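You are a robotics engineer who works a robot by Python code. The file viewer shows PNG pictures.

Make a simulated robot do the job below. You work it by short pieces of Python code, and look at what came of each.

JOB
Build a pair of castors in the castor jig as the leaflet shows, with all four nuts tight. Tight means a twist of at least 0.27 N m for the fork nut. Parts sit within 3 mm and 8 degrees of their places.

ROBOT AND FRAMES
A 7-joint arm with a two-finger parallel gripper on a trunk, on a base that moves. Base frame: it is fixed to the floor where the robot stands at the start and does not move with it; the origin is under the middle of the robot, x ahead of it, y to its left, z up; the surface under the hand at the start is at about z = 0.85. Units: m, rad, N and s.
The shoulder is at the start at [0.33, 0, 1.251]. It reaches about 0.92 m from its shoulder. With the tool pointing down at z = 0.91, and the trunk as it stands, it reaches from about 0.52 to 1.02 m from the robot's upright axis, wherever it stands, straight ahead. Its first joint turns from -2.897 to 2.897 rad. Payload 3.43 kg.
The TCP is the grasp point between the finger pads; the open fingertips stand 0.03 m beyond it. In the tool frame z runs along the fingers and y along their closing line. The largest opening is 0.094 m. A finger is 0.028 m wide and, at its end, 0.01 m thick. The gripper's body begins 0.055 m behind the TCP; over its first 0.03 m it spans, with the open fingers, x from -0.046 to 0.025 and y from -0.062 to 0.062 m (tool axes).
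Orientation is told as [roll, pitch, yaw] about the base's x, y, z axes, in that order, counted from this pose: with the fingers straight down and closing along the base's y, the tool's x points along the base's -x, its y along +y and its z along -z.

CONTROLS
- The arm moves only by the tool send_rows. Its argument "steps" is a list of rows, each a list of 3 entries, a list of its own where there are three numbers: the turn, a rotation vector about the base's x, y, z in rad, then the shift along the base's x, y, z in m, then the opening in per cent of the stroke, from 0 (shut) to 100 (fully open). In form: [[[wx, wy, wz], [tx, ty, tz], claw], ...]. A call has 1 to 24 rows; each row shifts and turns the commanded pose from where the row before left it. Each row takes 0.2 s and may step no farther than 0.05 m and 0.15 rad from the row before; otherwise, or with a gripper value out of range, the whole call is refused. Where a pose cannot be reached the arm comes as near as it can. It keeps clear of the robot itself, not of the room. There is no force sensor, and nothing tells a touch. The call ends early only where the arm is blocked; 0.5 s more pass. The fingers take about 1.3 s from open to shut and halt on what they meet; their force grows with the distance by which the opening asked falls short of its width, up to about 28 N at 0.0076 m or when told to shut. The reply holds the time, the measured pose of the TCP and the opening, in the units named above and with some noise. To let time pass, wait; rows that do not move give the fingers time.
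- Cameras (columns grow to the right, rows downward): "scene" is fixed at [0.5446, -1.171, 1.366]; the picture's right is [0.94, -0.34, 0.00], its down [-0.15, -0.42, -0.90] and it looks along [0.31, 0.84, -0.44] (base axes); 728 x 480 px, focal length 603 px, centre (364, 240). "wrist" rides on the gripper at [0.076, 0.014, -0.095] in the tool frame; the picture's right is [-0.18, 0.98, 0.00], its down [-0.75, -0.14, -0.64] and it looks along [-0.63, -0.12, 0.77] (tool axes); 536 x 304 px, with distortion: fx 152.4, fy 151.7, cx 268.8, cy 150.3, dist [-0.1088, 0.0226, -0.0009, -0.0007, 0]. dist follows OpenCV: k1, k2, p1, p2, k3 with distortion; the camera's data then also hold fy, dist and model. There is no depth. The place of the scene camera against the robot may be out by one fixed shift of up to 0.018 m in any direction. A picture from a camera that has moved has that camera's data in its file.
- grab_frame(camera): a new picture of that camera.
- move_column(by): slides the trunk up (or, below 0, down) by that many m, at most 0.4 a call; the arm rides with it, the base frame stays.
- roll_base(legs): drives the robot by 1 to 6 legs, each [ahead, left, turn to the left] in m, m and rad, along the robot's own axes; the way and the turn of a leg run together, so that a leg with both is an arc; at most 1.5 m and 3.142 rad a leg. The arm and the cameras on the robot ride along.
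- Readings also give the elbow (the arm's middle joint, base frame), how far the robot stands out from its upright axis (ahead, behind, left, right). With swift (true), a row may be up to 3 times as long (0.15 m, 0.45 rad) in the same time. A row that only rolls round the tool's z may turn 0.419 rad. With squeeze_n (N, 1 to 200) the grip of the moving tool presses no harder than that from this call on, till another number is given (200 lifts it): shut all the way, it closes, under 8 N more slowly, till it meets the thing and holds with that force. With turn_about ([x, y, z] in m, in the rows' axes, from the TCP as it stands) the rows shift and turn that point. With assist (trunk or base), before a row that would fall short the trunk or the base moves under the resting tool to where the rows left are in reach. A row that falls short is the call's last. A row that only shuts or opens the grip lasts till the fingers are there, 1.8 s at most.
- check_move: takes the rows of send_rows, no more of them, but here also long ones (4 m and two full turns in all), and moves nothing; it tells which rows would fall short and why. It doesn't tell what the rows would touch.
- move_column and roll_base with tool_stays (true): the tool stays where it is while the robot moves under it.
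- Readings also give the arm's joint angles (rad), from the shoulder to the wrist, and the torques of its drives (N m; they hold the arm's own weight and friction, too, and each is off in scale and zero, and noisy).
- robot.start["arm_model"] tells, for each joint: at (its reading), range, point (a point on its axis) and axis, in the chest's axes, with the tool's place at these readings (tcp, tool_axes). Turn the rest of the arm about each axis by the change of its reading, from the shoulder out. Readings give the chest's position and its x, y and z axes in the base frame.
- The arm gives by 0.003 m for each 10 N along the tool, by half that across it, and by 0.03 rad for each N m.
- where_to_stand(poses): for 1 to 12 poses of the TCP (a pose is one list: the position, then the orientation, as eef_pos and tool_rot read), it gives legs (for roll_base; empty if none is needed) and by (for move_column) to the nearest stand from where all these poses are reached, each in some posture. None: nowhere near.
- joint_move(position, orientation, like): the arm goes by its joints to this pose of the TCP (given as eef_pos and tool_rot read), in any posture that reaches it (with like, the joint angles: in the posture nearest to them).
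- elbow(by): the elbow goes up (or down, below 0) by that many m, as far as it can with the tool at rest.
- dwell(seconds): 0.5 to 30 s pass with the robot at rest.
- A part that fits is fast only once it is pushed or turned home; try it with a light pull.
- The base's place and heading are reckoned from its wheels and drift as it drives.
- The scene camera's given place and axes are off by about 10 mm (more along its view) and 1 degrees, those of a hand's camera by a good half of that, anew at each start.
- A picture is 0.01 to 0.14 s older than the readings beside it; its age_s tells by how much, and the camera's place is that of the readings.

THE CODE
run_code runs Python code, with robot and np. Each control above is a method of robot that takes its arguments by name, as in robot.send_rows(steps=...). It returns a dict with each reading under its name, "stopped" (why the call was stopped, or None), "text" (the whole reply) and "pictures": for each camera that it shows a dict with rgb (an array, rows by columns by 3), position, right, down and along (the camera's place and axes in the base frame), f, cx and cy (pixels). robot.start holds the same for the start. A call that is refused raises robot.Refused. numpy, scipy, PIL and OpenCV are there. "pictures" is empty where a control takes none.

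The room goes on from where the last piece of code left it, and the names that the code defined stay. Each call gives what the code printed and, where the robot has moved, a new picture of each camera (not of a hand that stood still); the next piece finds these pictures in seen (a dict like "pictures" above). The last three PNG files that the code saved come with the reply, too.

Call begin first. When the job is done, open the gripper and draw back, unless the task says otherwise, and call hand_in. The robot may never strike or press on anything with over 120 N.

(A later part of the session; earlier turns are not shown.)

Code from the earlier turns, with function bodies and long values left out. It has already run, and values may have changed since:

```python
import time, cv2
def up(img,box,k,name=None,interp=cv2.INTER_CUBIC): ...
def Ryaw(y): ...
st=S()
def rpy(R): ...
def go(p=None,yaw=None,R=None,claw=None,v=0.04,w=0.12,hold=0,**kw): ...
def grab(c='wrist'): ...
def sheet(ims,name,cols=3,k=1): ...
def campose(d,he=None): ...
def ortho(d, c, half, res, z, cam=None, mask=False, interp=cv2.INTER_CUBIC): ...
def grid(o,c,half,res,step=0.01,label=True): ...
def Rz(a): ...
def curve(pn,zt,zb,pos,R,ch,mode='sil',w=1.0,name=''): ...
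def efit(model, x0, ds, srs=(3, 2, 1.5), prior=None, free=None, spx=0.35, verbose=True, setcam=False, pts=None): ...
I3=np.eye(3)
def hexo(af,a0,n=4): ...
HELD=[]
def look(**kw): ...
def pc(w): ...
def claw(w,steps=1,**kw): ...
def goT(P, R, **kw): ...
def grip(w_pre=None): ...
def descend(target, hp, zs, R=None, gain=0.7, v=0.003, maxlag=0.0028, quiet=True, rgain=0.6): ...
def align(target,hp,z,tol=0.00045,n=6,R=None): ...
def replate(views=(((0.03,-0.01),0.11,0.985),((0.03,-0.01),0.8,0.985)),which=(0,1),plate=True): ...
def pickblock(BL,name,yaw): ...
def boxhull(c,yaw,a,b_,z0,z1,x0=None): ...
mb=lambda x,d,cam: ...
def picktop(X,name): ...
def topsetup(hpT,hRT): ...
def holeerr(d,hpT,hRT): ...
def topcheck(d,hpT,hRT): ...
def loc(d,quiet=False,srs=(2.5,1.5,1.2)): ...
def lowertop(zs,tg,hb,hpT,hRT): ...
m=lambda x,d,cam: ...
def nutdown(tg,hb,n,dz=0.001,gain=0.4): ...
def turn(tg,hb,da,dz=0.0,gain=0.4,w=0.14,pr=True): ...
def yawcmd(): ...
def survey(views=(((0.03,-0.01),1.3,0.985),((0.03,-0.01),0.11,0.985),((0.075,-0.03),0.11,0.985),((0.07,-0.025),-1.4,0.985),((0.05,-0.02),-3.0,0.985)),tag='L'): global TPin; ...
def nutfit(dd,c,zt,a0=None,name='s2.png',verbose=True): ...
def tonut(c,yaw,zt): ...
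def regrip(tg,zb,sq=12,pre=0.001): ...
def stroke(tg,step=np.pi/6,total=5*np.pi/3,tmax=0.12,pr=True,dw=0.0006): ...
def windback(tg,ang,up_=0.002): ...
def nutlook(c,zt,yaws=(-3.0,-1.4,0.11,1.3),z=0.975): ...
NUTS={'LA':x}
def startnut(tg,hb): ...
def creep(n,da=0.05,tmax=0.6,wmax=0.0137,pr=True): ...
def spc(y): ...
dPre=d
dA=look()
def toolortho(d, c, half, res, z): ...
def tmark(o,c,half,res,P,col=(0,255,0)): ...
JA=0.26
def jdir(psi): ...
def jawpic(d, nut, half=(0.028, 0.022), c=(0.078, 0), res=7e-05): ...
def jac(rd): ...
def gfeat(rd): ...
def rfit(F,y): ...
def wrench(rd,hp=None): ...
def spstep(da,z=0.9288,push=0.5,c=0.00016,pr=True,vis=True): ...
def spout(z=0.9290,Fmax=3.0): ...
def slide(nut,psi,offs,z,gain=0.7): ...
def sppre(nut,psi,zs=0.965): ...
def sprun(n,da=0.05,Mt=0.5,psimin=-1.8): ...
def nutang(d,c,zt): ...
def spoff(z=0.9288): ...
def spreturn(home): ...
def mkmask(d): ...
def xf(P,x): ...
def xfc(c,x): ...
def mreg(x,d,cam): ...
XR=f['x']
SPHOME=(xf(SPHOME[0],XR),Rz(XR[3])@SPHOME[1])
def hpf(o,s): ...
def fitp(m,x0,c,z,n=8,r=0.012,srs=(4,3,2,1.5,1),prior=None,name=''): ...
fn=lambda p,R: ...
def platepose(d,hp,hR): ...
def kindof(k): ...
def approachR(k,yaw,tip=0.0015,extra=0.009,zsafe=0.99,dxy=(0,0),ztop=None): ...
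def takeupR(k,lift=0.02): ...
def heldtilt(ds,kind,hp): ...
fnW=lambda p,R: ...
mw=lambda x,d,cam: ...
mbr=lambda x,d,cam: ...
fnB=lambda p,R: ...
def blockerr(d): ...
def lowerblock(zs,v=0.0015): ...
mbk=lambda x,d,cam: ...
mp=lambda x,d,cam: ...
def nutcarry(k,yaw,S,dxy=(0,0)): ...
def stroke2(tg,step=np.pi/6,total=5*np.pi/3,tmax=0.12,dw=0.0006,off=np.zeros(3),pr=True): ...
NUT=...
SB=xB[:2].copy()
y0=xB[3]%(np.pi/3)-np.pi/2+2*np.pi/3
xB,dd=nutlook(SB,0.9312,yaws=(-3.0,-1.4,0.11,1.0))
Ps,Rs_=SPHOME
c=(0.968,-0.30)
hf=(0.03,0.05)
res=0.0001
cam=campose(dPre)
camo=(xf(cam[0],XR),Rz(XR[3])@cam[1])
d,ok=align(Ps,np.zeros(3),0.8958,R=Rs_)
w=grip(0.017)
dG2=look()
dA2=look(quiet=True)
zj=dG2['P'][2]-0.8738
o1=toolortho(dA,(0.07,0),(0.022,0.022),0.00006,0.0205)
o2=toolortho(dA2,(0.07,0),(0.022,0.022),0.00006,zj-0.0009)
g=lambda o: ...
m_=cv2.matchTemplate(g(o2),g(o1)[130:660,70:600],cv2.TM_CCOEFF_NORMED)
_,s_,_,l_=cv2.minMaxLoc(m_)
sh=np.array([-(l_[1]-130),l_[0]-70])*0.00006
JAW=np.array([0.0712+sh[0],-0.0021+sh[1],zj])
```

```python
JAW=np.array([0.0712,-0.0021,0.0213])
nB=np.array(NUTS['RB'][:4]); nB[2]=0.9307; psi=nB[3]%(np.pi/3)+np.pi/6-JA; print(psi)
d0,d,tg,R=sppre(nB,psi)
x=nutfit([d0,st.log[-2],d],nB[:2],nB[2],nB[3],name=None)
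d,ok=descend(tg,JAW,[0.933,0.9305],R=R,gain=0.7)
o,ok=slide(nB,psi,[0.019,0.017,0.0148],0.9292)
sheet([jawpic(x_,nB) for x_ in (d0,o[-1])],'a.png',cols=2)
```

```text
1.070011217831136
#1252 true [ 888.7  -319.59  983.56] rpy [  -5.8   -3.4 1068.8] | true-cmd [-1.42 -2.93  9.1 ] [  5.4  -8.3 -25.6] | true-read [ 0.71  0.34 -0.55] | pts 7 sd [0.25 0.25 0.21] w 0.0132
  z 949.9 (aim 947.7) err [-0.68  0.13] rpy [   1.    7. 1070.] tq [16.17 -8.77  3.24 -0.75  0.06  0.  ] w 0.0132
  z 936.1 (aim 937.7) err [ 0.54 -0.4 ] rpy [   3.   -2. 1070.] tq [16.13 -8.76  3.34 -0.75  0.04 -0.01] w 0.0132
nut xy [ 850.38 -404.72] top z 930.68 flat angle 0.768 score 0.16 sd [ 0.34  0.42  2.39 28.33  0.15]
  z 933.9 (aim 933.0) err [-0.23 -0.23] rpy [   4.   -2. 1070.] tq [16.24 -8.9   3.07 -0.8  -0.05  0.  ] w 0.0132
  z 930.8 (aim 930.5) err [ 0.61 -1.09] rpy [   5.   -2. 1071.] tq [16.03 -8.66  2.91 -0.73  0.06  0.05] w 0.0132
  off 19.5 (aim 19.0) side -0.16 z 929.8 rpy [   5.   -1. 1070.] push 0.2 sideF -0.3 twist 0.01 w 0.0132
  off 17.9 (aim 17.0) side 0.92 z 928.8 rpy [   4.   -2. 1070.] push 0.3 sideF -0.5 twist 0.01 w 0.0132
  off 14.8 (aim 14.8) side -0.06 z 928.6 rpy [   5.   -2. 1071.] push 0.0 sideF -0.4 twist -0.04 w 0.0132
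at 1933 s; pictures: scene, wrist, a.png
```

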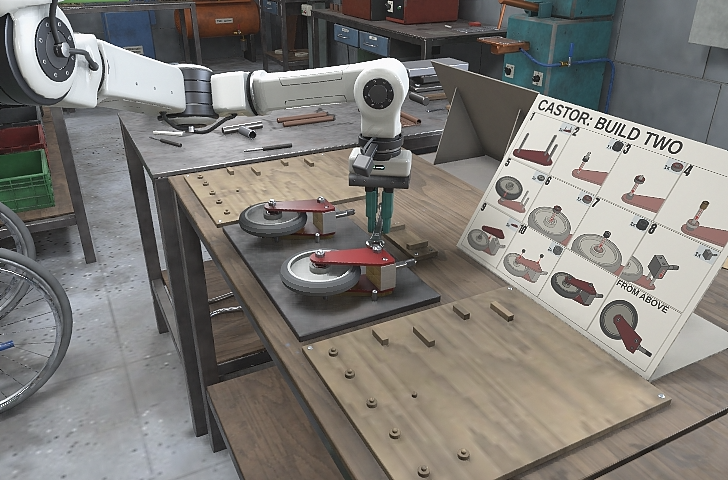

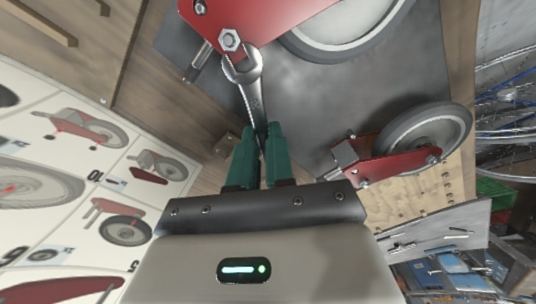

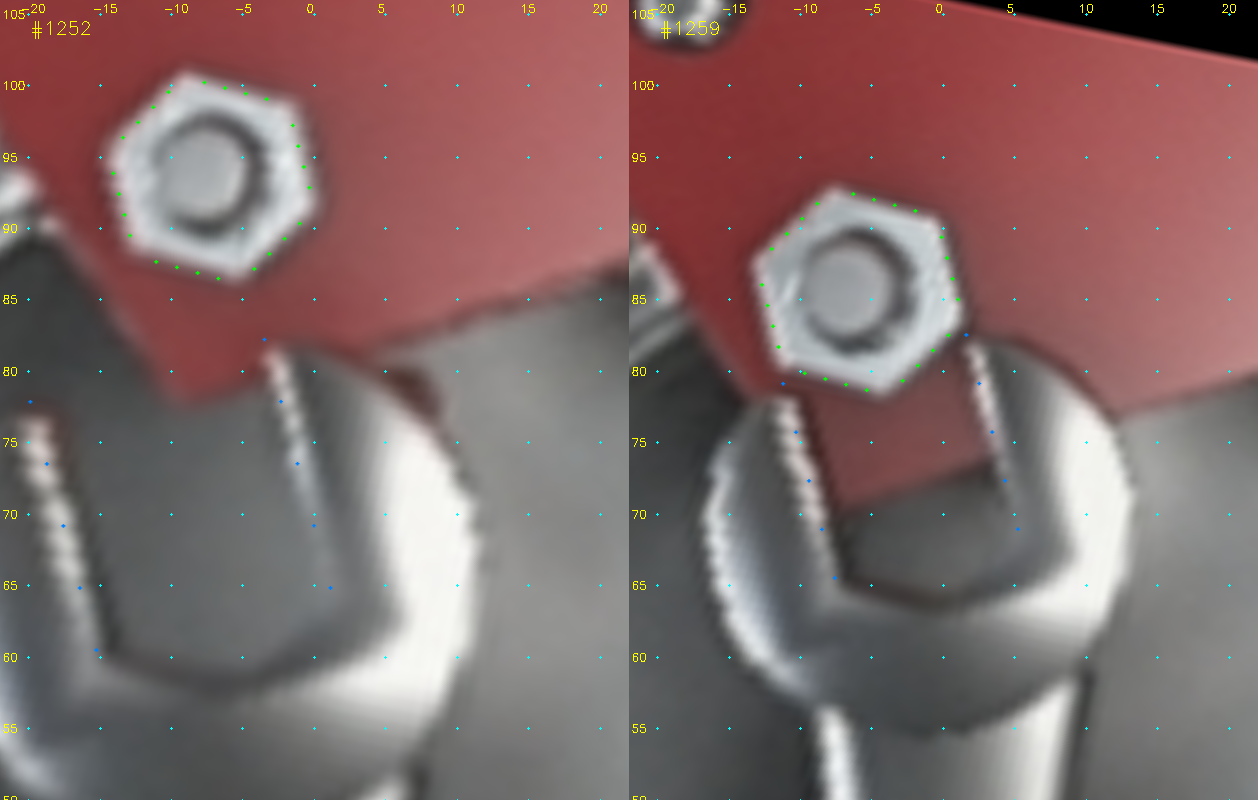

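```python
o,ok=slide(nB,psi,[0.013,0.0115,0.010,0.008,0.0055,0.003,0.001,0.0002],0.9288)
dStart=o[-1]
if ok:
    M,F,d=spstep(0); HH,d=sprun(36,Mt=0.5,psimin=-1.75)
sheet([jawpic(x,nB) for x in (dStart,d)],'a.png',cols=2)
```

```text
off 13.6 (aim 13.0) side 0.94 z 929.5 rpy [   3.   -2. 1072.] push 0.9 sideF -0.9 twist 0.02 w 0.0132
  off 11.0 (aim 11.5) side 0.22 z 929.7 rpy [   4.   -0. 1069.] push 0.0 sideF 0.8 twist 0.05 w 0.0132
  off 10.9 (aim 10.0) side 0.50 z 929.2 rpy [   3.   -2. 1069.] push 0.0 sideF 0.6 twist 0.00 w 0.0132
  off 7.8 (aim 8.0) side 0.03 z 928.9 rpy [   5.   -2. 1064.] push 0.9 sideF 1.4 twist -0.06 w 0.0132
  off 6.7 (aim 5.5) side 0.43 z 928.7 rpy [   4.   -2. 1066.] push 1.2 sideF 0.9 twist -0.05 w 0.0132
  off 3.8 (aim 3.0) side 0.71 z 929.2 rpy [   0.   -5. 1074.] push 2.2 sideF -0.3 twist -0.03 w 0.0132
  off 0.9 (aim 1.0) side 0.38 z 929.6 rpy [   1.   -4. 1072.] push 2.6 sideF -0.1 twist -0.07 w 0.0132
  off -0.4 (aim 0.2) side 0.46 z 928.6 rpy [   2.   -6. 1070.] push 1.8 sideF 0.3 twist -0.04 w 0.0132
  yaw 1.072 (lag -0.023) twist -0.00 F [-0.2 -1.9] tq7 -0.05 jaw [ 849.9 -405.4  928.4] w 0.0132
  yaw 1.027 (lag -0.018) twist -0.00 F [-1.6 -0.5] tq7 0.08 jaw [ 850.3 -404.9  928.1] w 0.0132
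  yaw 0.977 (lag -0.017) twist 0.13 F [ 0.7 -2.2] tq7 0.01 jaw [ 849.9 -403.6  928.8] w 0.0132
  yaw 0.919 (lag -0.025) twist 0.18 F [ 1.4 -2.1] tq7 0.01 jaw [ 850.4 -404.4  928.4] w 0.0132
  yaw 0.877 (lag -0.017) twist 0.15 F [0.8 0.2] tq7 0.11 jaw [ 850.4 -403.6  929.6] w 0.0132
  yaw 0.828 (lag -0.016) twist 0.16 F [ 0.8 -1.1] tq7 0.07 jaw [ 851.1 -404.7  928.6] w 0.0132
  yaw 0.778 (lag -0.017) twist 0.01 F [-0.1  0.7] tq7 0.05 jaw [ 851.  -404.9  928.3] w 0.0132
  yaw 0.729 (lag -0.015) twist 0.13 F [-1.8 -0.2] tq7 0.21 jaw [ 851.  -404.2  928.3] w 0.0132
  yaw 0.677 (lag -0.017) twist 0.15 F [-1.2 -0.7] tq7 0.17 jaw [ 851.  -404.1  928.4] w 0.0132
  yaw 0.629 (lag -0.015) twist 0.01 F [-2.2 -0.4] tq7 0.08 jaw [ 850.6 -405.   928.1] w 0.0132
  yaw 0.579 (lag -0.015) twist 0.08 F [ 0.3 -0.6] tq7 0.03 jaw [ 851.9 -402.9  929. ] w 0.0132
  yaw 0.525 (lag -0.019) twist 0.21 F [ 2.3 -0.1] tq7 0.12 jaw [ 851.2 -403.8  929.7] w 0.0132
  yaw 0.476 (lag -0.018) twist 0.05 F [0.3 0. ] tq7 0.04 jaw [ 851.2 -404.1  928. ] w 0.0132
  yaw 0.427 (lag -0.018) twist 0.23 F [ 0.1 -0.5] tq7 0.19 jaw [ 851.1 -404.2  929.3] w 0.0132
  yaw 0.381 (lag -0.014) twist 0.12 F [-1.7  0.3] tq7 0.19 jaw [ 851.9 -403.6  928.6] w 0.0132
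  yaw 0.327 (lag -0.017) twist 0.25 F [-2.8 -1.2] tq7 0.24 jaw [ 851.3 -404.3  928.5] w 0.0132
  yaw 0.277 (lag -0.017) twist 0.14 F [-1.  -1.5] tq7 0.06 jaw [ 852.  -403.3  928.8] w 0.0132
  yaw 0.226 (lag -0.019) twist 0.15 F [-0.1 -1.7] tq7 0.04 jaw [ 852.3 -403.8  928.7] w 0.0132
  yaw 0.179 (lag -0.016) twist 0.21 F [-0.7 -1. ] tq7 0.15 jaw [ 852.  -403.8  928.9] w 0.0132
  yaw 0.127 (lag -0.017) twist 0.14 F [-1.6 -2.1] tq7 0.01 jaw [ 851.9 -404.2  928.9] w 0.0132
  yaw 0.076 (lag -0.018) twist 0.20 F [-0.6 -2.4] tq7 0.03 jaw [ 852.5 -404.   929. ] w 0.0132
  yaw 0.026 (lag -0.018) twist 0.22 F [-0.  -1.5] tq7 0.11 jaw [ 852.5 -404.3  928.8] w 0.0132
  yaw -0.019 (lag -0.014) twist 0.22 F [ 0.  -0.5] tq7 0.18 jaw [ 852.7 -404.2  928.9] w 0.0132
  yaw -0.072 (lag -0.016) twist 0.24 F [-2.3  0. ] tq7 0.24 jaw [ 852.1 -404.5  928.6] w 0.0132
  yaw -0.119 (lag -0.013) twist 0.17 F [-3.2  0.8] tq7 0.21 jaw [ 851.8 -404.4  928.5] w 0.0132
  yaw -0.173 (lag -0.018) twist 0.26 F [ 0.1 -0.7] tq7 0.21 jaw [ 852.3 -404.2  928.7] w 0.0132
  yaw -0.216 (lag -0.011) twist 0.26 F [ 2.6 -0.2] tq7 0.28 jaw [ 853.1 -404.2  928.2] w 0.0132
  yaw -0.272 (lag -0.017) twist 0.25 F [-2.1  1.7] tq7 0.33 jaw [ 852.1 -404.4  928.2] w 0.0132
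  yaw -0.322 (lag -0.016) twist 0.24 F [-2.9  1.5] tq7 0.28 jaw [ 851.9 -404.6  928.5] w 0.0132
  yaw -0.373 (lag -0.018) twist 0.29 F [-0.6 -0.1] tq7 0.27 jaw [ 852.8 -404.8  928.3] w 0.0132
  yaw -0.423 (lag -0.017) twist 0.33 F [ 0.7 -0. ] tq7 0.35 jaw [ 852.7 -404.2  928.1] w 0.0132
  yaw -0.472 (lag -0.016) twist 0.34 F [-2.4  0.6] tq7 0.30 jaw [ 852.7 -404.8  928.2] w 0.0132
  yaw -0.520 (lag -0.014) twist 0.37 F [-1.9  1.1] tq7 0.38 jaw [ 852.6 -404.   928.9] w 0.0132
  yaw -0.575 (lag -0.019) twist 0.34 F [-2.1  1.3] tq7 0.34 jaw [ 853.8 -405.4  928.4] w 0.0132
  yaw -0.622 (lag -0.017) twist 0.36 F [-3.9 -0.2] tq7 0.19 jaw [ 852.5 -404.7  928.9] w 0.0132
  yaw -0.670 (lag -0.014) twist 0.35 F [ 0.6 -1.3] tq7 0.31 jaw [ 852.8 -404.7  929. ] w 0.0132
  yaw -0.721 (lag -0.015) twist 0.39 F [-2.1  0.3] tq7 0.31 jaw [ 853.1 -404.8  927.9] w 0.0132
at 1958 s; pictures: scene, wrist, a.png
```

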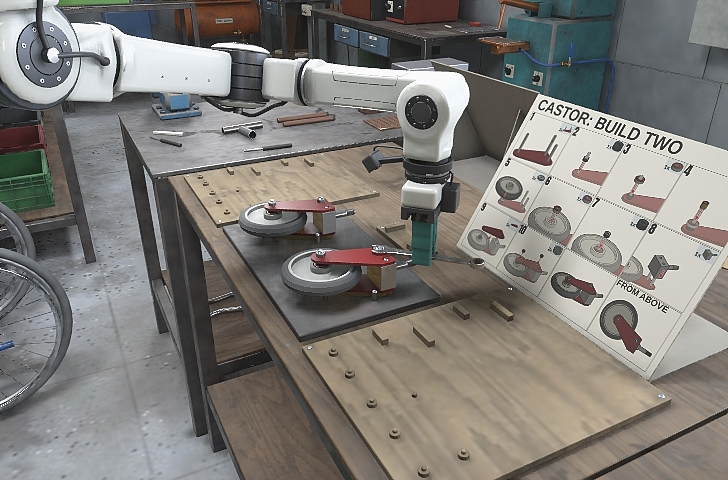

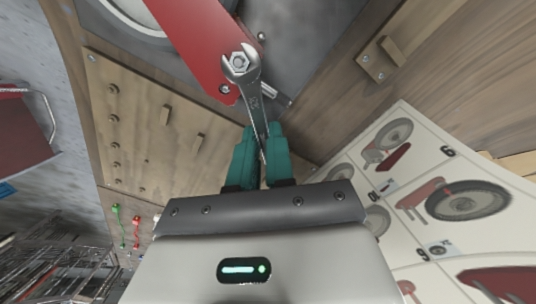

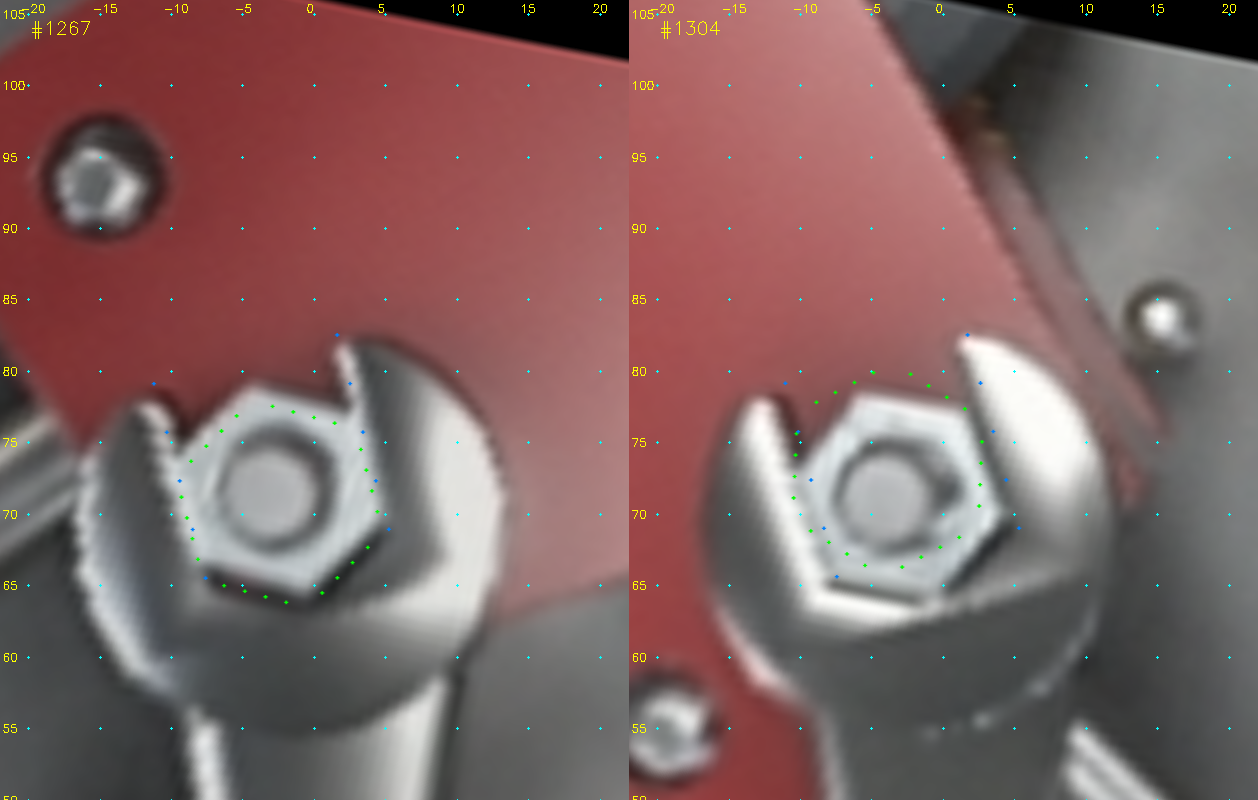

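```python
def sprun(n,da=0.05,Mt=0.5,psimin=-1.8,z=0.9288):
    HH=[]
    for i in range(n):
        slow=len(HH)<3 or np.mean([h[1] for h in HH[-3:]])>0.34
        M,F,d=spstep(0.03 if slow else da,z=z); HH.append((yawcmd(),M))
        m3=np.mean([h[1] for h in HH[-3:]])
        if (len(HH)>2 and m3>Mt+0.03) or M>Mt+0.1 or np.linalg.norm(F)>5.5 or d['read']['gripper_width']>0.0145 or yawcmd()<psimin: break
    return np.array(HH),d
HH,d=sprun(36,Mt=0.5,psimin=-1.75,z=0.9294)
sheet([jawpic(x,nB) for x in (dStart,d)],'a.png',cols=2)
```

```text
yaw -0.755 (lag -0.020) twist 0.42 F [-1.9  0.3] tq7 0.35 jaw [ 853.1 -405.3  928.5] w 0.0132
  yaw -0.779 (lag -0.013) twist 0.46 F [-1.8 -1. ] tq7 0.32 jaw [ 853.3 -405.4  928.6] w 0.0132
  yaw -0.811 (lag -0.016) twist 0.42 F [ 1.  -1.6] tq7 0.39 jaw [ 852.6 -405.   928.9] w 0.0135
  yaw -0.839 (lag -0.013) twist 0.43 F [-0.4 -1.7] tq7 0.33 jaw [ 853.2 -405.3  929. ] w 0.0135
  yaw -0.870 (lag -0.014) twist 0.48 F [-2.1 -0. ] tq7 0.37 jaw [ 853.6 -405.8  929. ] w 0.0135
  yaw -0.897 (lag -0.012) twist 0.34 F [ 0.7 -0.2] tq7 0.37 jaw [ 853.  -404.7  929.4] w 0.0135
  yaw -0.925 (lag -0.009) twist 0.52 F [-0.9 -1.3] tq7 0.41 jaw [ 853.8 -405.2  929.6] w 0.0135
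  yaw -0.957 (lag -0.011) twist 0.45 F [ 0.9 -1.6] tq7 0.43 jaw [ 853.8 -403.9  929.6] w 0.0135
  yaw -0.992 (lag -0.016) twist 0.40 F [-1.4  0.3] tq7 0.33 jaw [ 853.7 -404.   930. ] w 0.0135
  yaw -1.016 (lag -0.010) twist 0.40 F [-1.7  1.8] tq7 0.37 jaw [ 853.5 -405.1  930. ] w 0.0135
  yaw -1.045 (lag -0.010) twist 0.50 F [-0.6 -0.2] tq7 0.46 jaw [ 853.9 -404.7  930.2] w 0.0135
  yaw -1.078 (lag -0.013) twist 0.45 F [-1.1  1.9] tq7 0.45 jaw [ 853.5 -404.7  930.7] w 0.0135
  yaw -1.105 (lag -0.009) twist 0.44 F [-1.   3.3] tq7 0.49 jaw [ 854.3 -405.3  930.6] w 0.0135
  yaw -1.131 (lag -0.006) twist 0.48 F [0.4 0.7] tq7 0.53 jaw [ 853.7 -405.1  930.4] w 0.0135
  yaw -1.162 (lag -0.006) twist 0.46 F [-0.1  1.5] tq7 0.50 jaw [ 854.  -403.8  930.7] w 0.0135
  yaw -1.199 (lag -0.013) twist 0.47 F [-0.2  2.2] tq7 0.52 jaw [ 854.  -405.4  930.1] w 0.0135
  yaw -1.227 (lag -0.012) twist 0.42 F [-0.4  0.9] tq7 0.41 jaw [ 853.7 -405.4  930.3] w 0.0135
  yaw -1.257 (lag -0.011) twist 0.44 F [-0.1  1.6] tq7 0.47 jaw [ 853.7 -405.2  929.9] w 0.0135
  yaw -1.290 (lag -0.014) twist 0.48 F [-0.6  2.2] tq7 0.49 jaw [ 854.8 -406.   930.7] w 0.0135
  yaw -1.317 (lag -0.012) twist 0.49 F [-0.3  2.4] tq7 0.52 jaw [ 854.2 -404.9  929.9] w 0.0135
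  yaw -1.348 (lag -0.012) twist 0.42 F [-0.7  2.1] tq7 0.41 jaw [ 854.9 -405.5  929.7] w 0.0135
  yaw -1.379 (lag -0.013) twist 0.40 F [-0.7  2.2] tq7 0.38 jaw [ 853.4 -405.9  929.3] w 0.0135
  yaw -1.400 (lag -0.005) twist 0.59 F [ 1.  -0.1] tq7 0.66 jaw [ 854.9 -405.4  929.1] w 0.0136
  yaw -1.429 (lag -0.003) twist 0.88 F [-2.7  2.3] tq7 0.72 jaw [ 853.9 -405.4  929.4] w 0.0135
at 1971 s; pictures: scene, wrist, a.png
```

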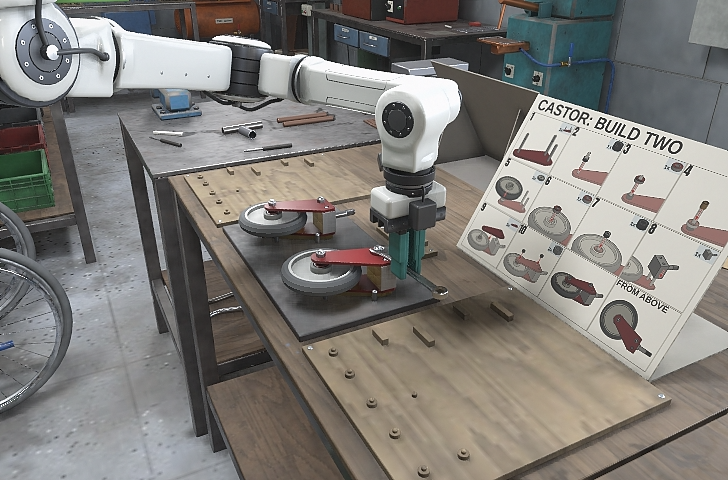

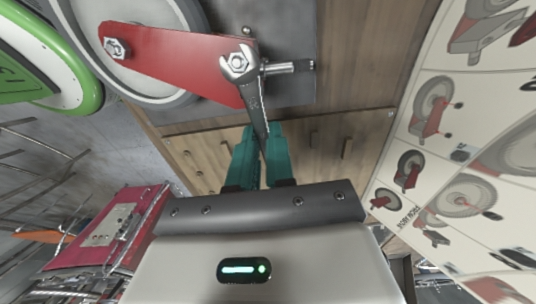

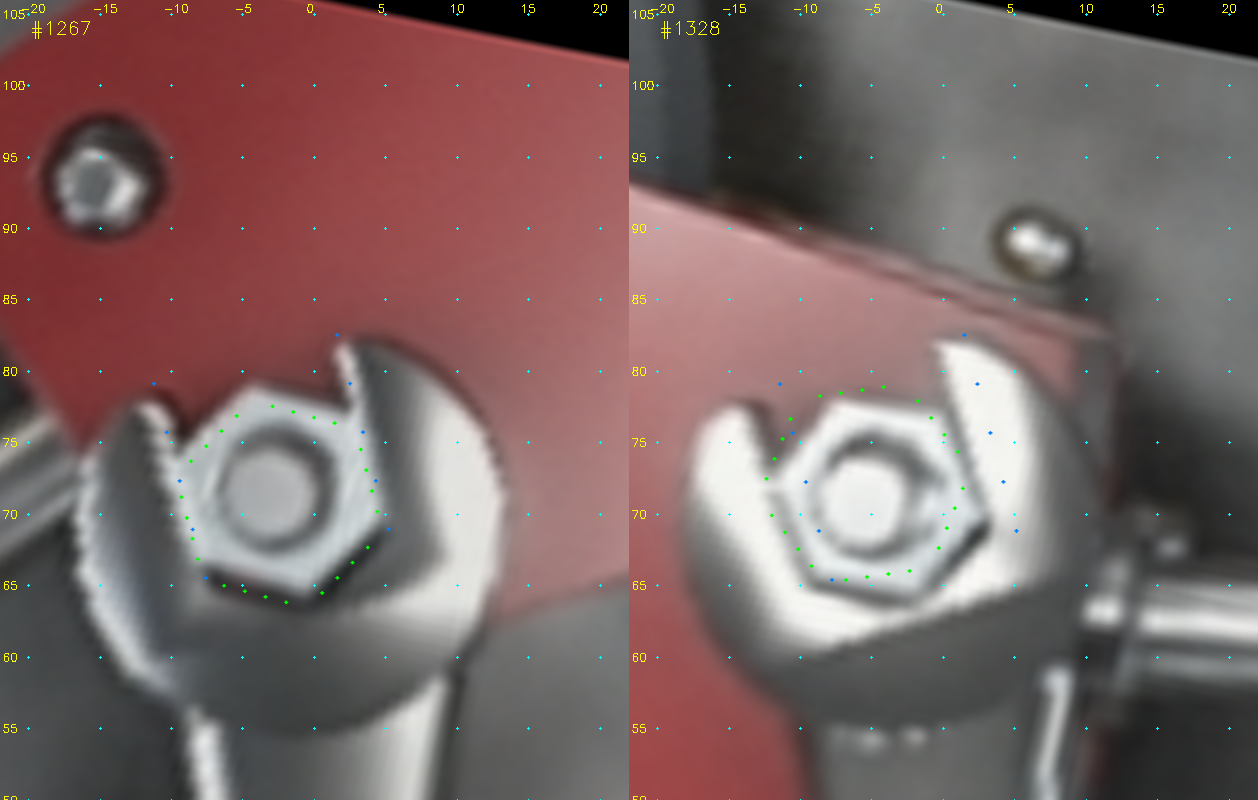

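```python
def spoff(z=0.9288):
    for i in range(9):
        M,F,d=spstep(-0.015,z=z,push=0)
        if M<0.08: break
    M,F,d=spstep(-0.02,z=z,push=0); M,F,d=spstep(0,z=z,push=0)
    return spout(z=z+0.0003)
d,ok=spoff(0.9298)
sheet([jawpic(x,nB) for x in (st.log[-2],d)],'a.png',cols=2)
```

```text
yaw -1.426 (lag -0.015) twist 0.46 F [-0.5 -0.2] tq7 0.42 jaw [ 853.8 -405.9  928.9] w 0.0135
  yaw -1.414 (lag -0.018) twist 0.36 F [-0.2  0.5] tq7 0.35 jaw [ 853.5 -405.8  928.8] w 0.0132
  yaw -1.405 (lag -0.025) twist 0.15 F [ 1.5 -0.2] tq7 0.25 jaw [ 853.1 -406.2  928.9] w 0.0132
  yaw -1.390 (lag -0.024) twist 0.10 F [ 1.4 -1.2] tq7 0.18 jaw [ 853.1 -405.9  929.1] w 0.0132
  yaw -1.372 (lag -0.021) twist 0.06 F [ 2.7 -0.4] tq7 0.24 jaw [ 852.7 -406.6  928.3] w 0.0132
  yaw -1.357 (lag -0.026) twist 0.01 F [0.7 1. ] tq7 0.08 jaw [ 853.1 -406.6  928.8] w 0.0132
  yaw -1.354 (lag -0.023) twist 0.02 F [2.1 0. ] tq7 0.16 jaw [ 853.3 -407.3  929.3] w 0.0132
  out 1.4: yaw -1.357 twist 0.05 pull -0.2 side -0.9 z 929.4
  out 3.4: yaw -1.359 twist -0.01 pull -0.2 side -1.2 z 931.2
  out 3.8: yaw -1.356 twist 0.03 pull 0.5 side -1.4 z 930.2
  out 5.1: yaw -1.353 twist 0.04 pull 0.8 side -2.4 z 929.9
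  out 6.7: yaw -1.356 twist 0.08 pull 0.4 side -1.0 z 930.1
  out 10.3: yaw -1.356 twist 0.03 pull -0.1 side -0.0 z 931.0
  out 12.6: yaw -1.350 twist -0.00 pull -0.6 side 0.2 z 929.9
  out 15.5: yaw -1.352 twist -0.03 pull -0.4 side -0.0 z 930.6
  out 18.2: yaw -1.351 twist 0.01 pull -0.4 side 0.3 z 930.2
  out 20.8: yaw -1.351 twist -0.02 pull -0.4 side 0.0 z 929.6
at 1982 s; pictures: scene, wrist, a.png
```

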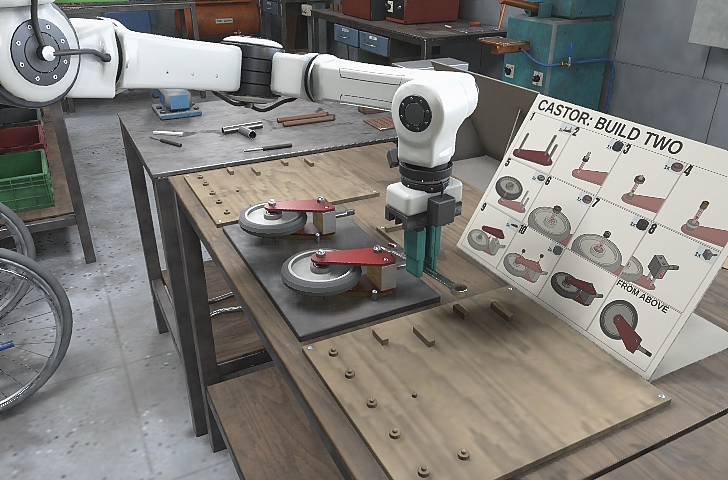

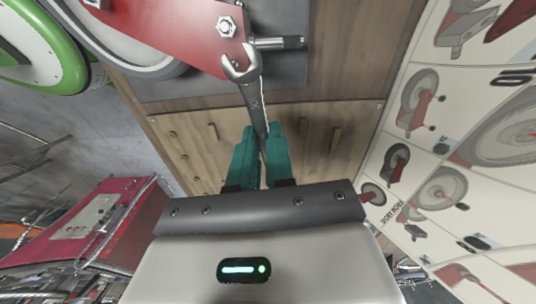

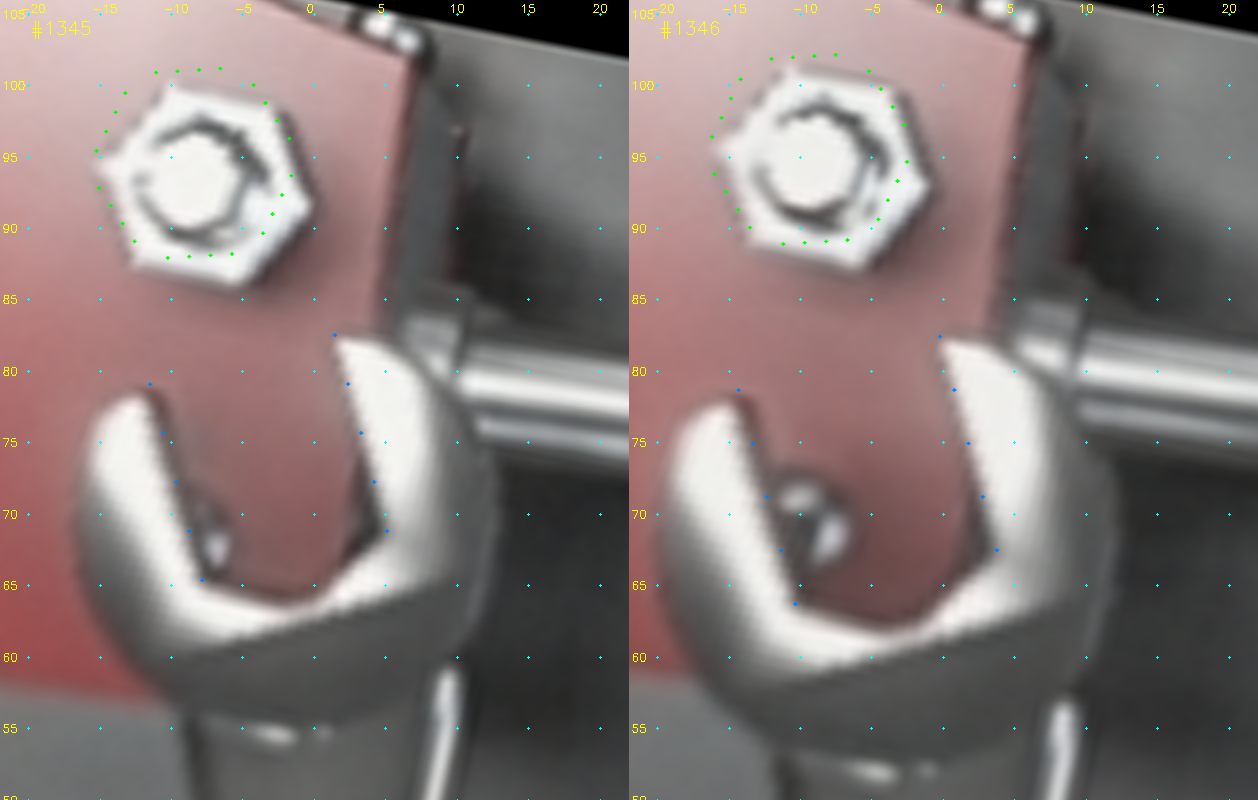

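```python
JAW=np.array([0.0712,-0.0023,0.0213])
nA=np.array(NUTS['RA'][:4]); nA[2]=0.9312; psi=nA[3]+np.pi/6-JA-2*np.pi/3; print(psi)
d0,d,tg,R=sppre(nA,psi)
x=nutfit([d0,st.log[-2],d],nA[:2],nA[2],nA[3],name=None)
nA[:2]=x[:2]
sheet([jawpic(x_,nA) for x_ in (d0,d)],'a.png',cols=2)
```

```text
-1.5106495614172437
#1347 true [ 778.21 -480.25  989.57] rpy [   -4.2    -6.4 -1507.1] | true-cmd [-1.28 -3.87 12.47] [ -8.9   6.3 -17.2] | true-read [-0.39 -0.42  0.03] | pts 7 sd [0.24 0.22 0.26] w 0.0132
  z 947.6 (aim 948.2) err [-1.25 -0.68] rpy [   -3.     2. -1506.] tq [13.86 -8.37  2.19 -0.68 -0.13 -0.02] w 0.0132
  z 938.2 (aim 938.2) err [0.9  0.39] rpy [    0.     3. -1507.] tq [13.66 -8.24  2.31 -0.71  0.03  0.02] w 0.0132
nut xy [ 764.24 -389.71] top z 928.92 flat angle 0.364 score 0.19 sd [ 0.47  0.25  2.39 35.07  0.15]
at 1986 s; pictures: scene, wrist, a.png
```

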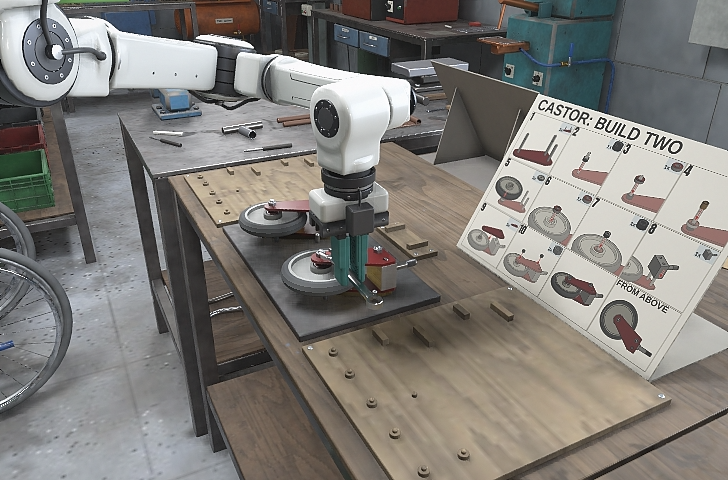

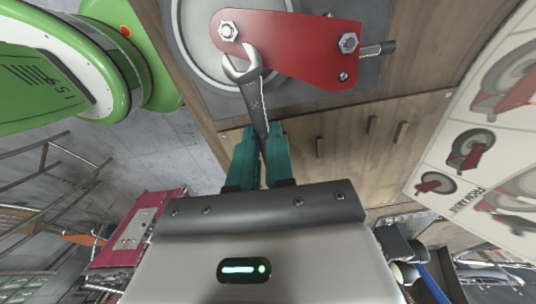

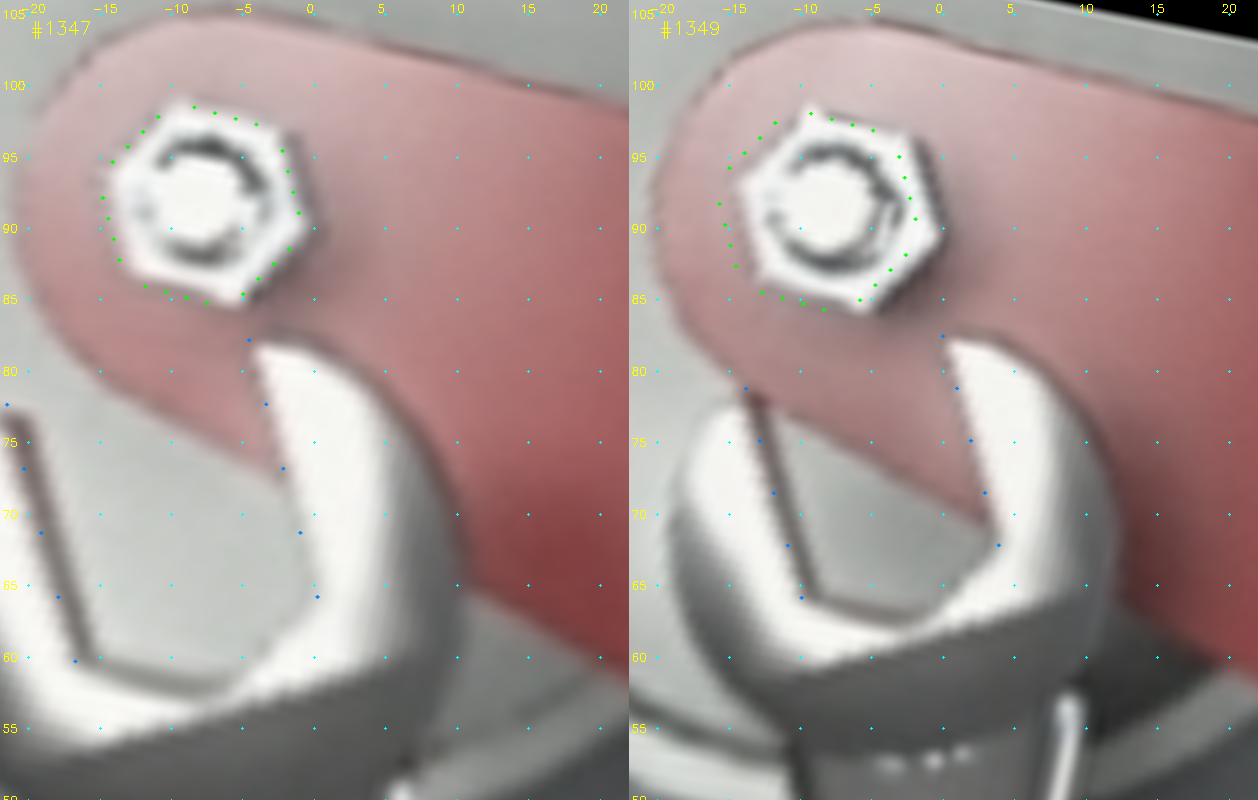

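```python
def nutrel(d,nut):
    d['ones']=d['hmask'].copy()
    m=lambda x,d_,cam:[dict(curve(hexo(0.0131,x[2]),0,0,np.r_[x[:2],nut[2]],I3,'L','top'),mk='ones')]
    f=efit(m,[nut[0],nut[1],nut[3]],[d],srs=(2.5,1.5,1,1),prior=[0.002,0.002,0.05],verbose=False); print('   nut seen at',(f['x'][:2]*1e3).round(2),f['x'][2].round(3)); return f['x']
nA[:2]=nutrel(d,nA)[:2]; nA[3]=0.335; psi=nA[3]+np.pi/6-JA-2*np.pi/3; R=Ryaw(psi)
tg=nA[:2]-0.021*jdir(psi)
d,ok=descend(tg,JAW,[0.933,0.9305],R=R,gain=0.7)
for o_ in (0.019,0.017,0.015):
    nA[:2]=0.3*nA[:2]+0.7*nutrel(st.log[-1],nA)[:2]; o,ok=slide(nA,psi,[o_],0.9292)
nutrel(st.log[-1],nA)
sheet([jawpic(x_,nA) for x_ in (d,o[-1])],'a.png',cols=2)
```

```text
nut seen at [ 765.43 -390.03] 0.342
  z 932.3 (aim 933.0) err [-0.51 -0.09] rpy [   -1.     2. -1507.] tq [13.65 -8.32  2.04 -0.71  0.05  0.03] w 0.0132
  z 930.8 (aim 930.5) err [ 0.1  -0.37] rpy [   -2.     2. -1498.] tq [13.72 -8.24  2.24 -0.69  0.05  0.  ] w 0.0132
   nut seen at [ 764.78 -389.99] 0.334
  off 19.0 (aim 19.0) side -0.27 z 928.8 rpy [   -2.     3. -1498.] push 0.0 sideF 0.4 twist 0.07 w 0.0132
   nut seen at [ 764.71 -389.79] 0.314
  off 16.9 (aim 17.0) side 0.07 z 929.1 rpy [   -2.     2. -1499.] push 0.2 sideF 0.5 twist 0.07 w 0.0132
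   nut seen at [ 764.77 -389.41] 0.334
  off 14.9 (aim 15.0) side -0.16 z 929.7 rpy [   -2.     2. -1498.] push 0.1 sideF 0.2 twist 0.08 w 0.0132
   nut seen at [ 764.72 -389.68] 0.341
at 1989 s; pictures: scene, wrist, a.png
```

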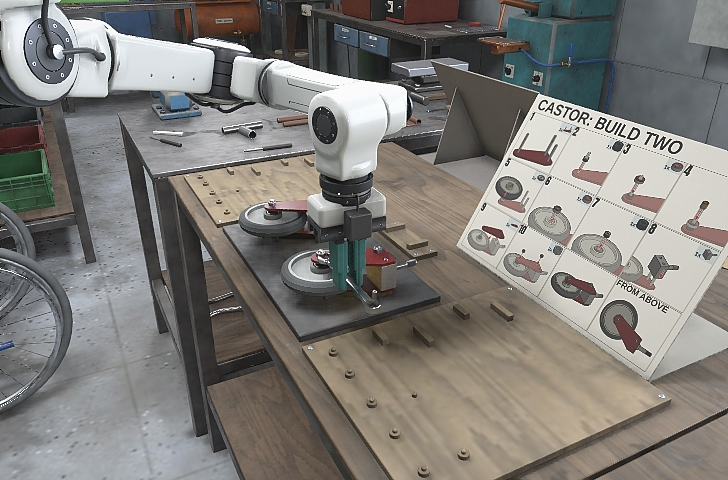

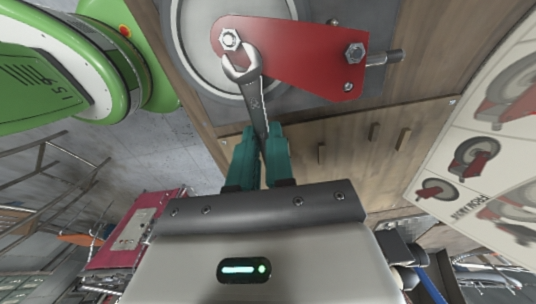

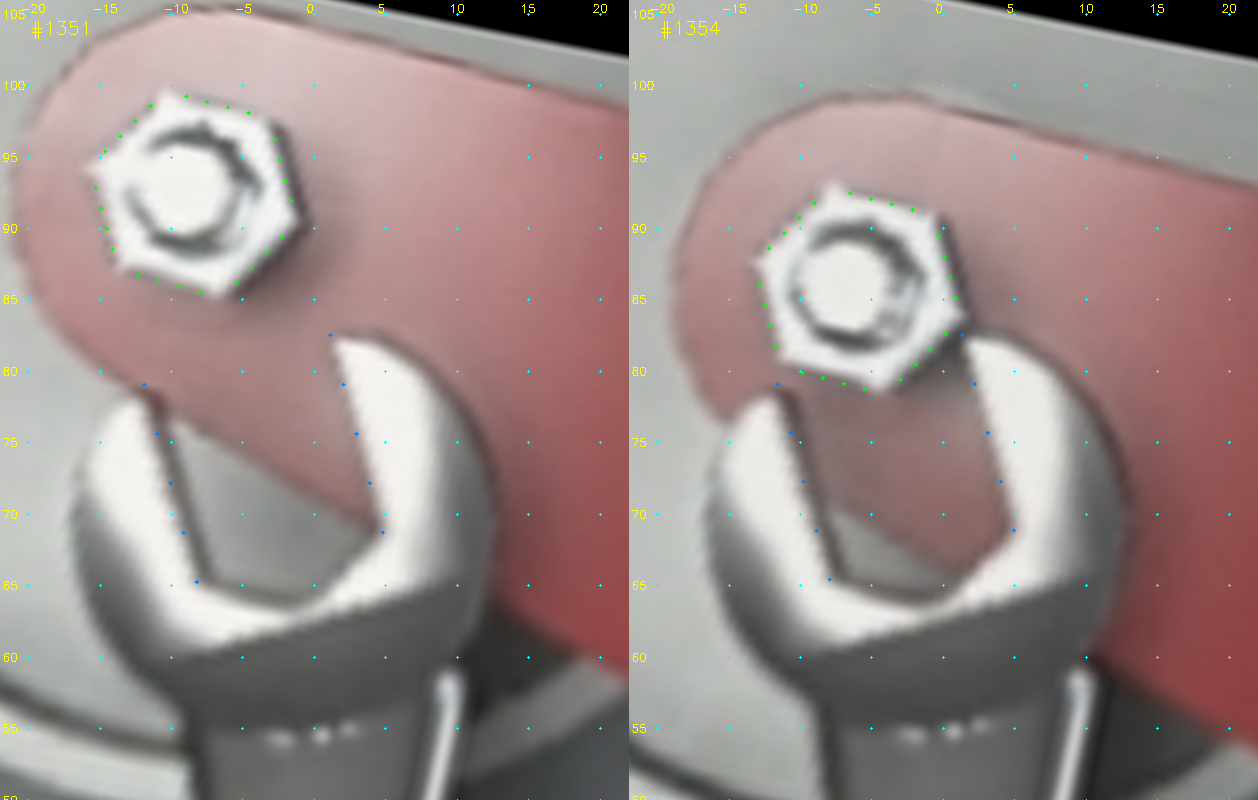

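```python
nA[:2]=[0.76474,-0.3897]
o,ok=slide(nA,psi,[0.013,0.0115,0.010,0.008,0.0055,0.003,0.001,0.0002],0.9290)
dStart=o[-1]
if ok:
    M,F,d=spstep(0); HH,d=sprun(30,da=0.04,Mt=0.52,psimin=-3.6,z=0.929)
sheet([jawpic(x,nA) for x in (dStart,d)],'a.png',cols=2)
```

```text
off 13.4 (aim 13.0) side 0.46 z 928.7 rpy [   -1.     2. -1501.] push 2.1 sideF 0.3 twist 0.01 w 0.0132
  off 12.5 (aim 11.5) side -0.09 z 929.2 rpy [    2.    -1. -1505.] push 3.4 sideF 1.0 twist -0.07 w 0.0132
  off 11.2 (aim 10.0) side 0.29 z 929.2 rpy [    2.    -1. -1508.] push 5.7 sideF 0.6 twist -0.02 w 0.0132
  BLOCKED?
at 1991 s; pictures: scene, wrist, a.png
```

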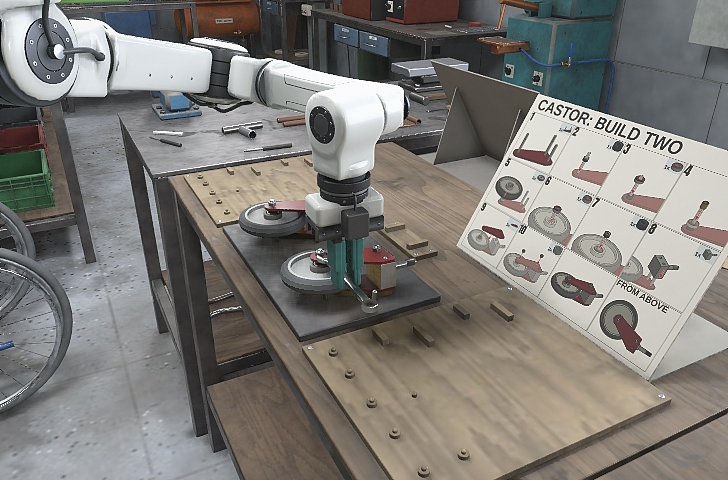

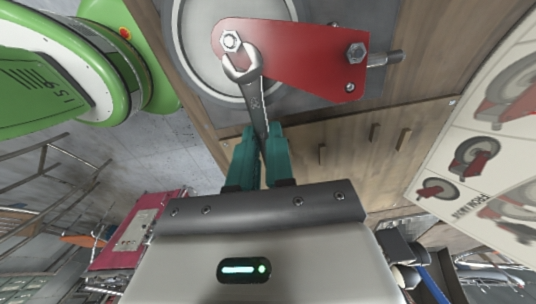

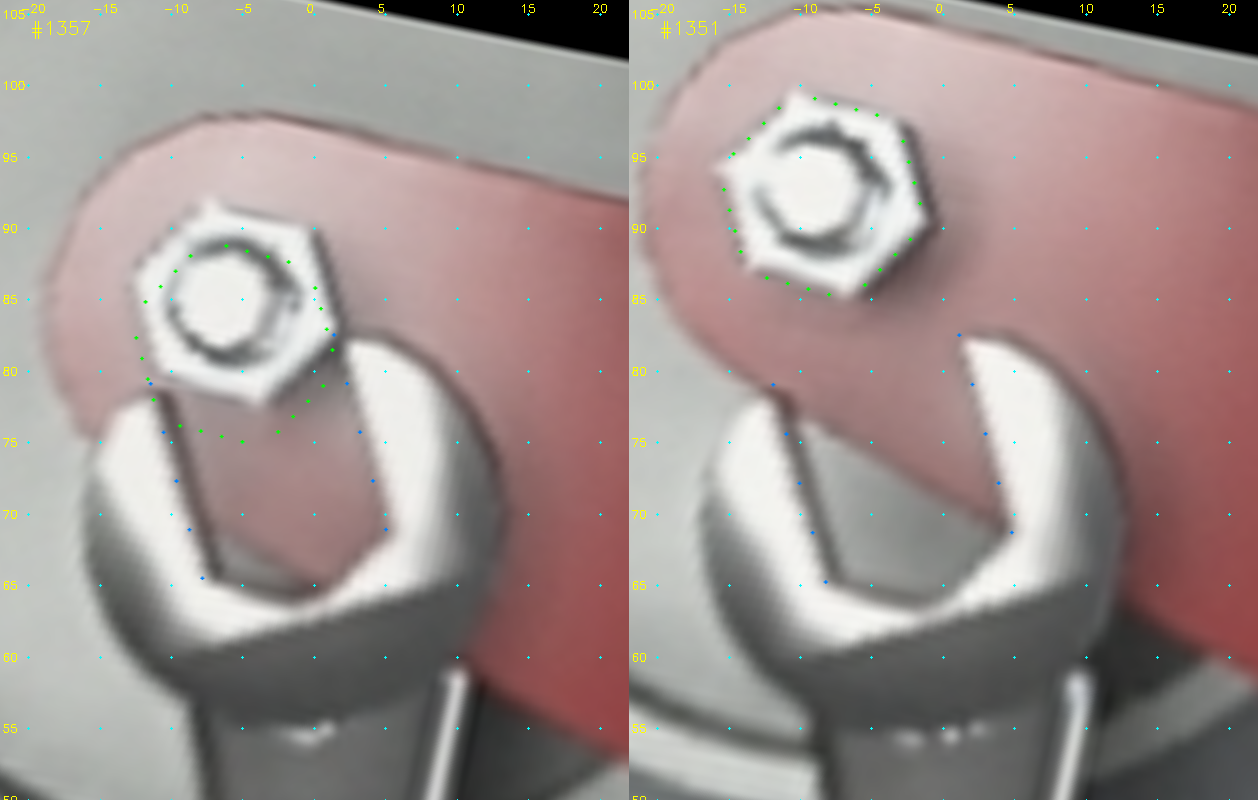

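```python
u=jdir(psi); go(st.p+np.r_[-0.007*u,0],v=0.002,hold=1); d=look(); print(wrench(st.last))
nutrel(d,nA); d1=d
d=look(quiet=True); nutrel(d,nA)
sheet([jawpic(x,nA,half=(0.018,0.018),c=(0.083,-0.004),res=0.00005) for x in (st.log[1357],d)],'a.png',cols=2)
```

```text
#1358 true [ 777.65 -475.07  950.95] rpy [    0.1     1.2 -1494.9] | true-cmd [-1.81 -3.2  10.83] [ -7.    2.5 -23.1] | true-read [-0.04  0.37  0.18] | pts 8 sd [0.23 0.21 0.25] w 0.0132
(array([ 0.109 , -0.0696]), np.float64(0.05282096461396831))
   nut seen at [ 764.18 -389.86] 0.321
   nut seen at [ 764.19 -389.83] 0.321
at 1992 s; pictures: scene, wrist, a.png
```

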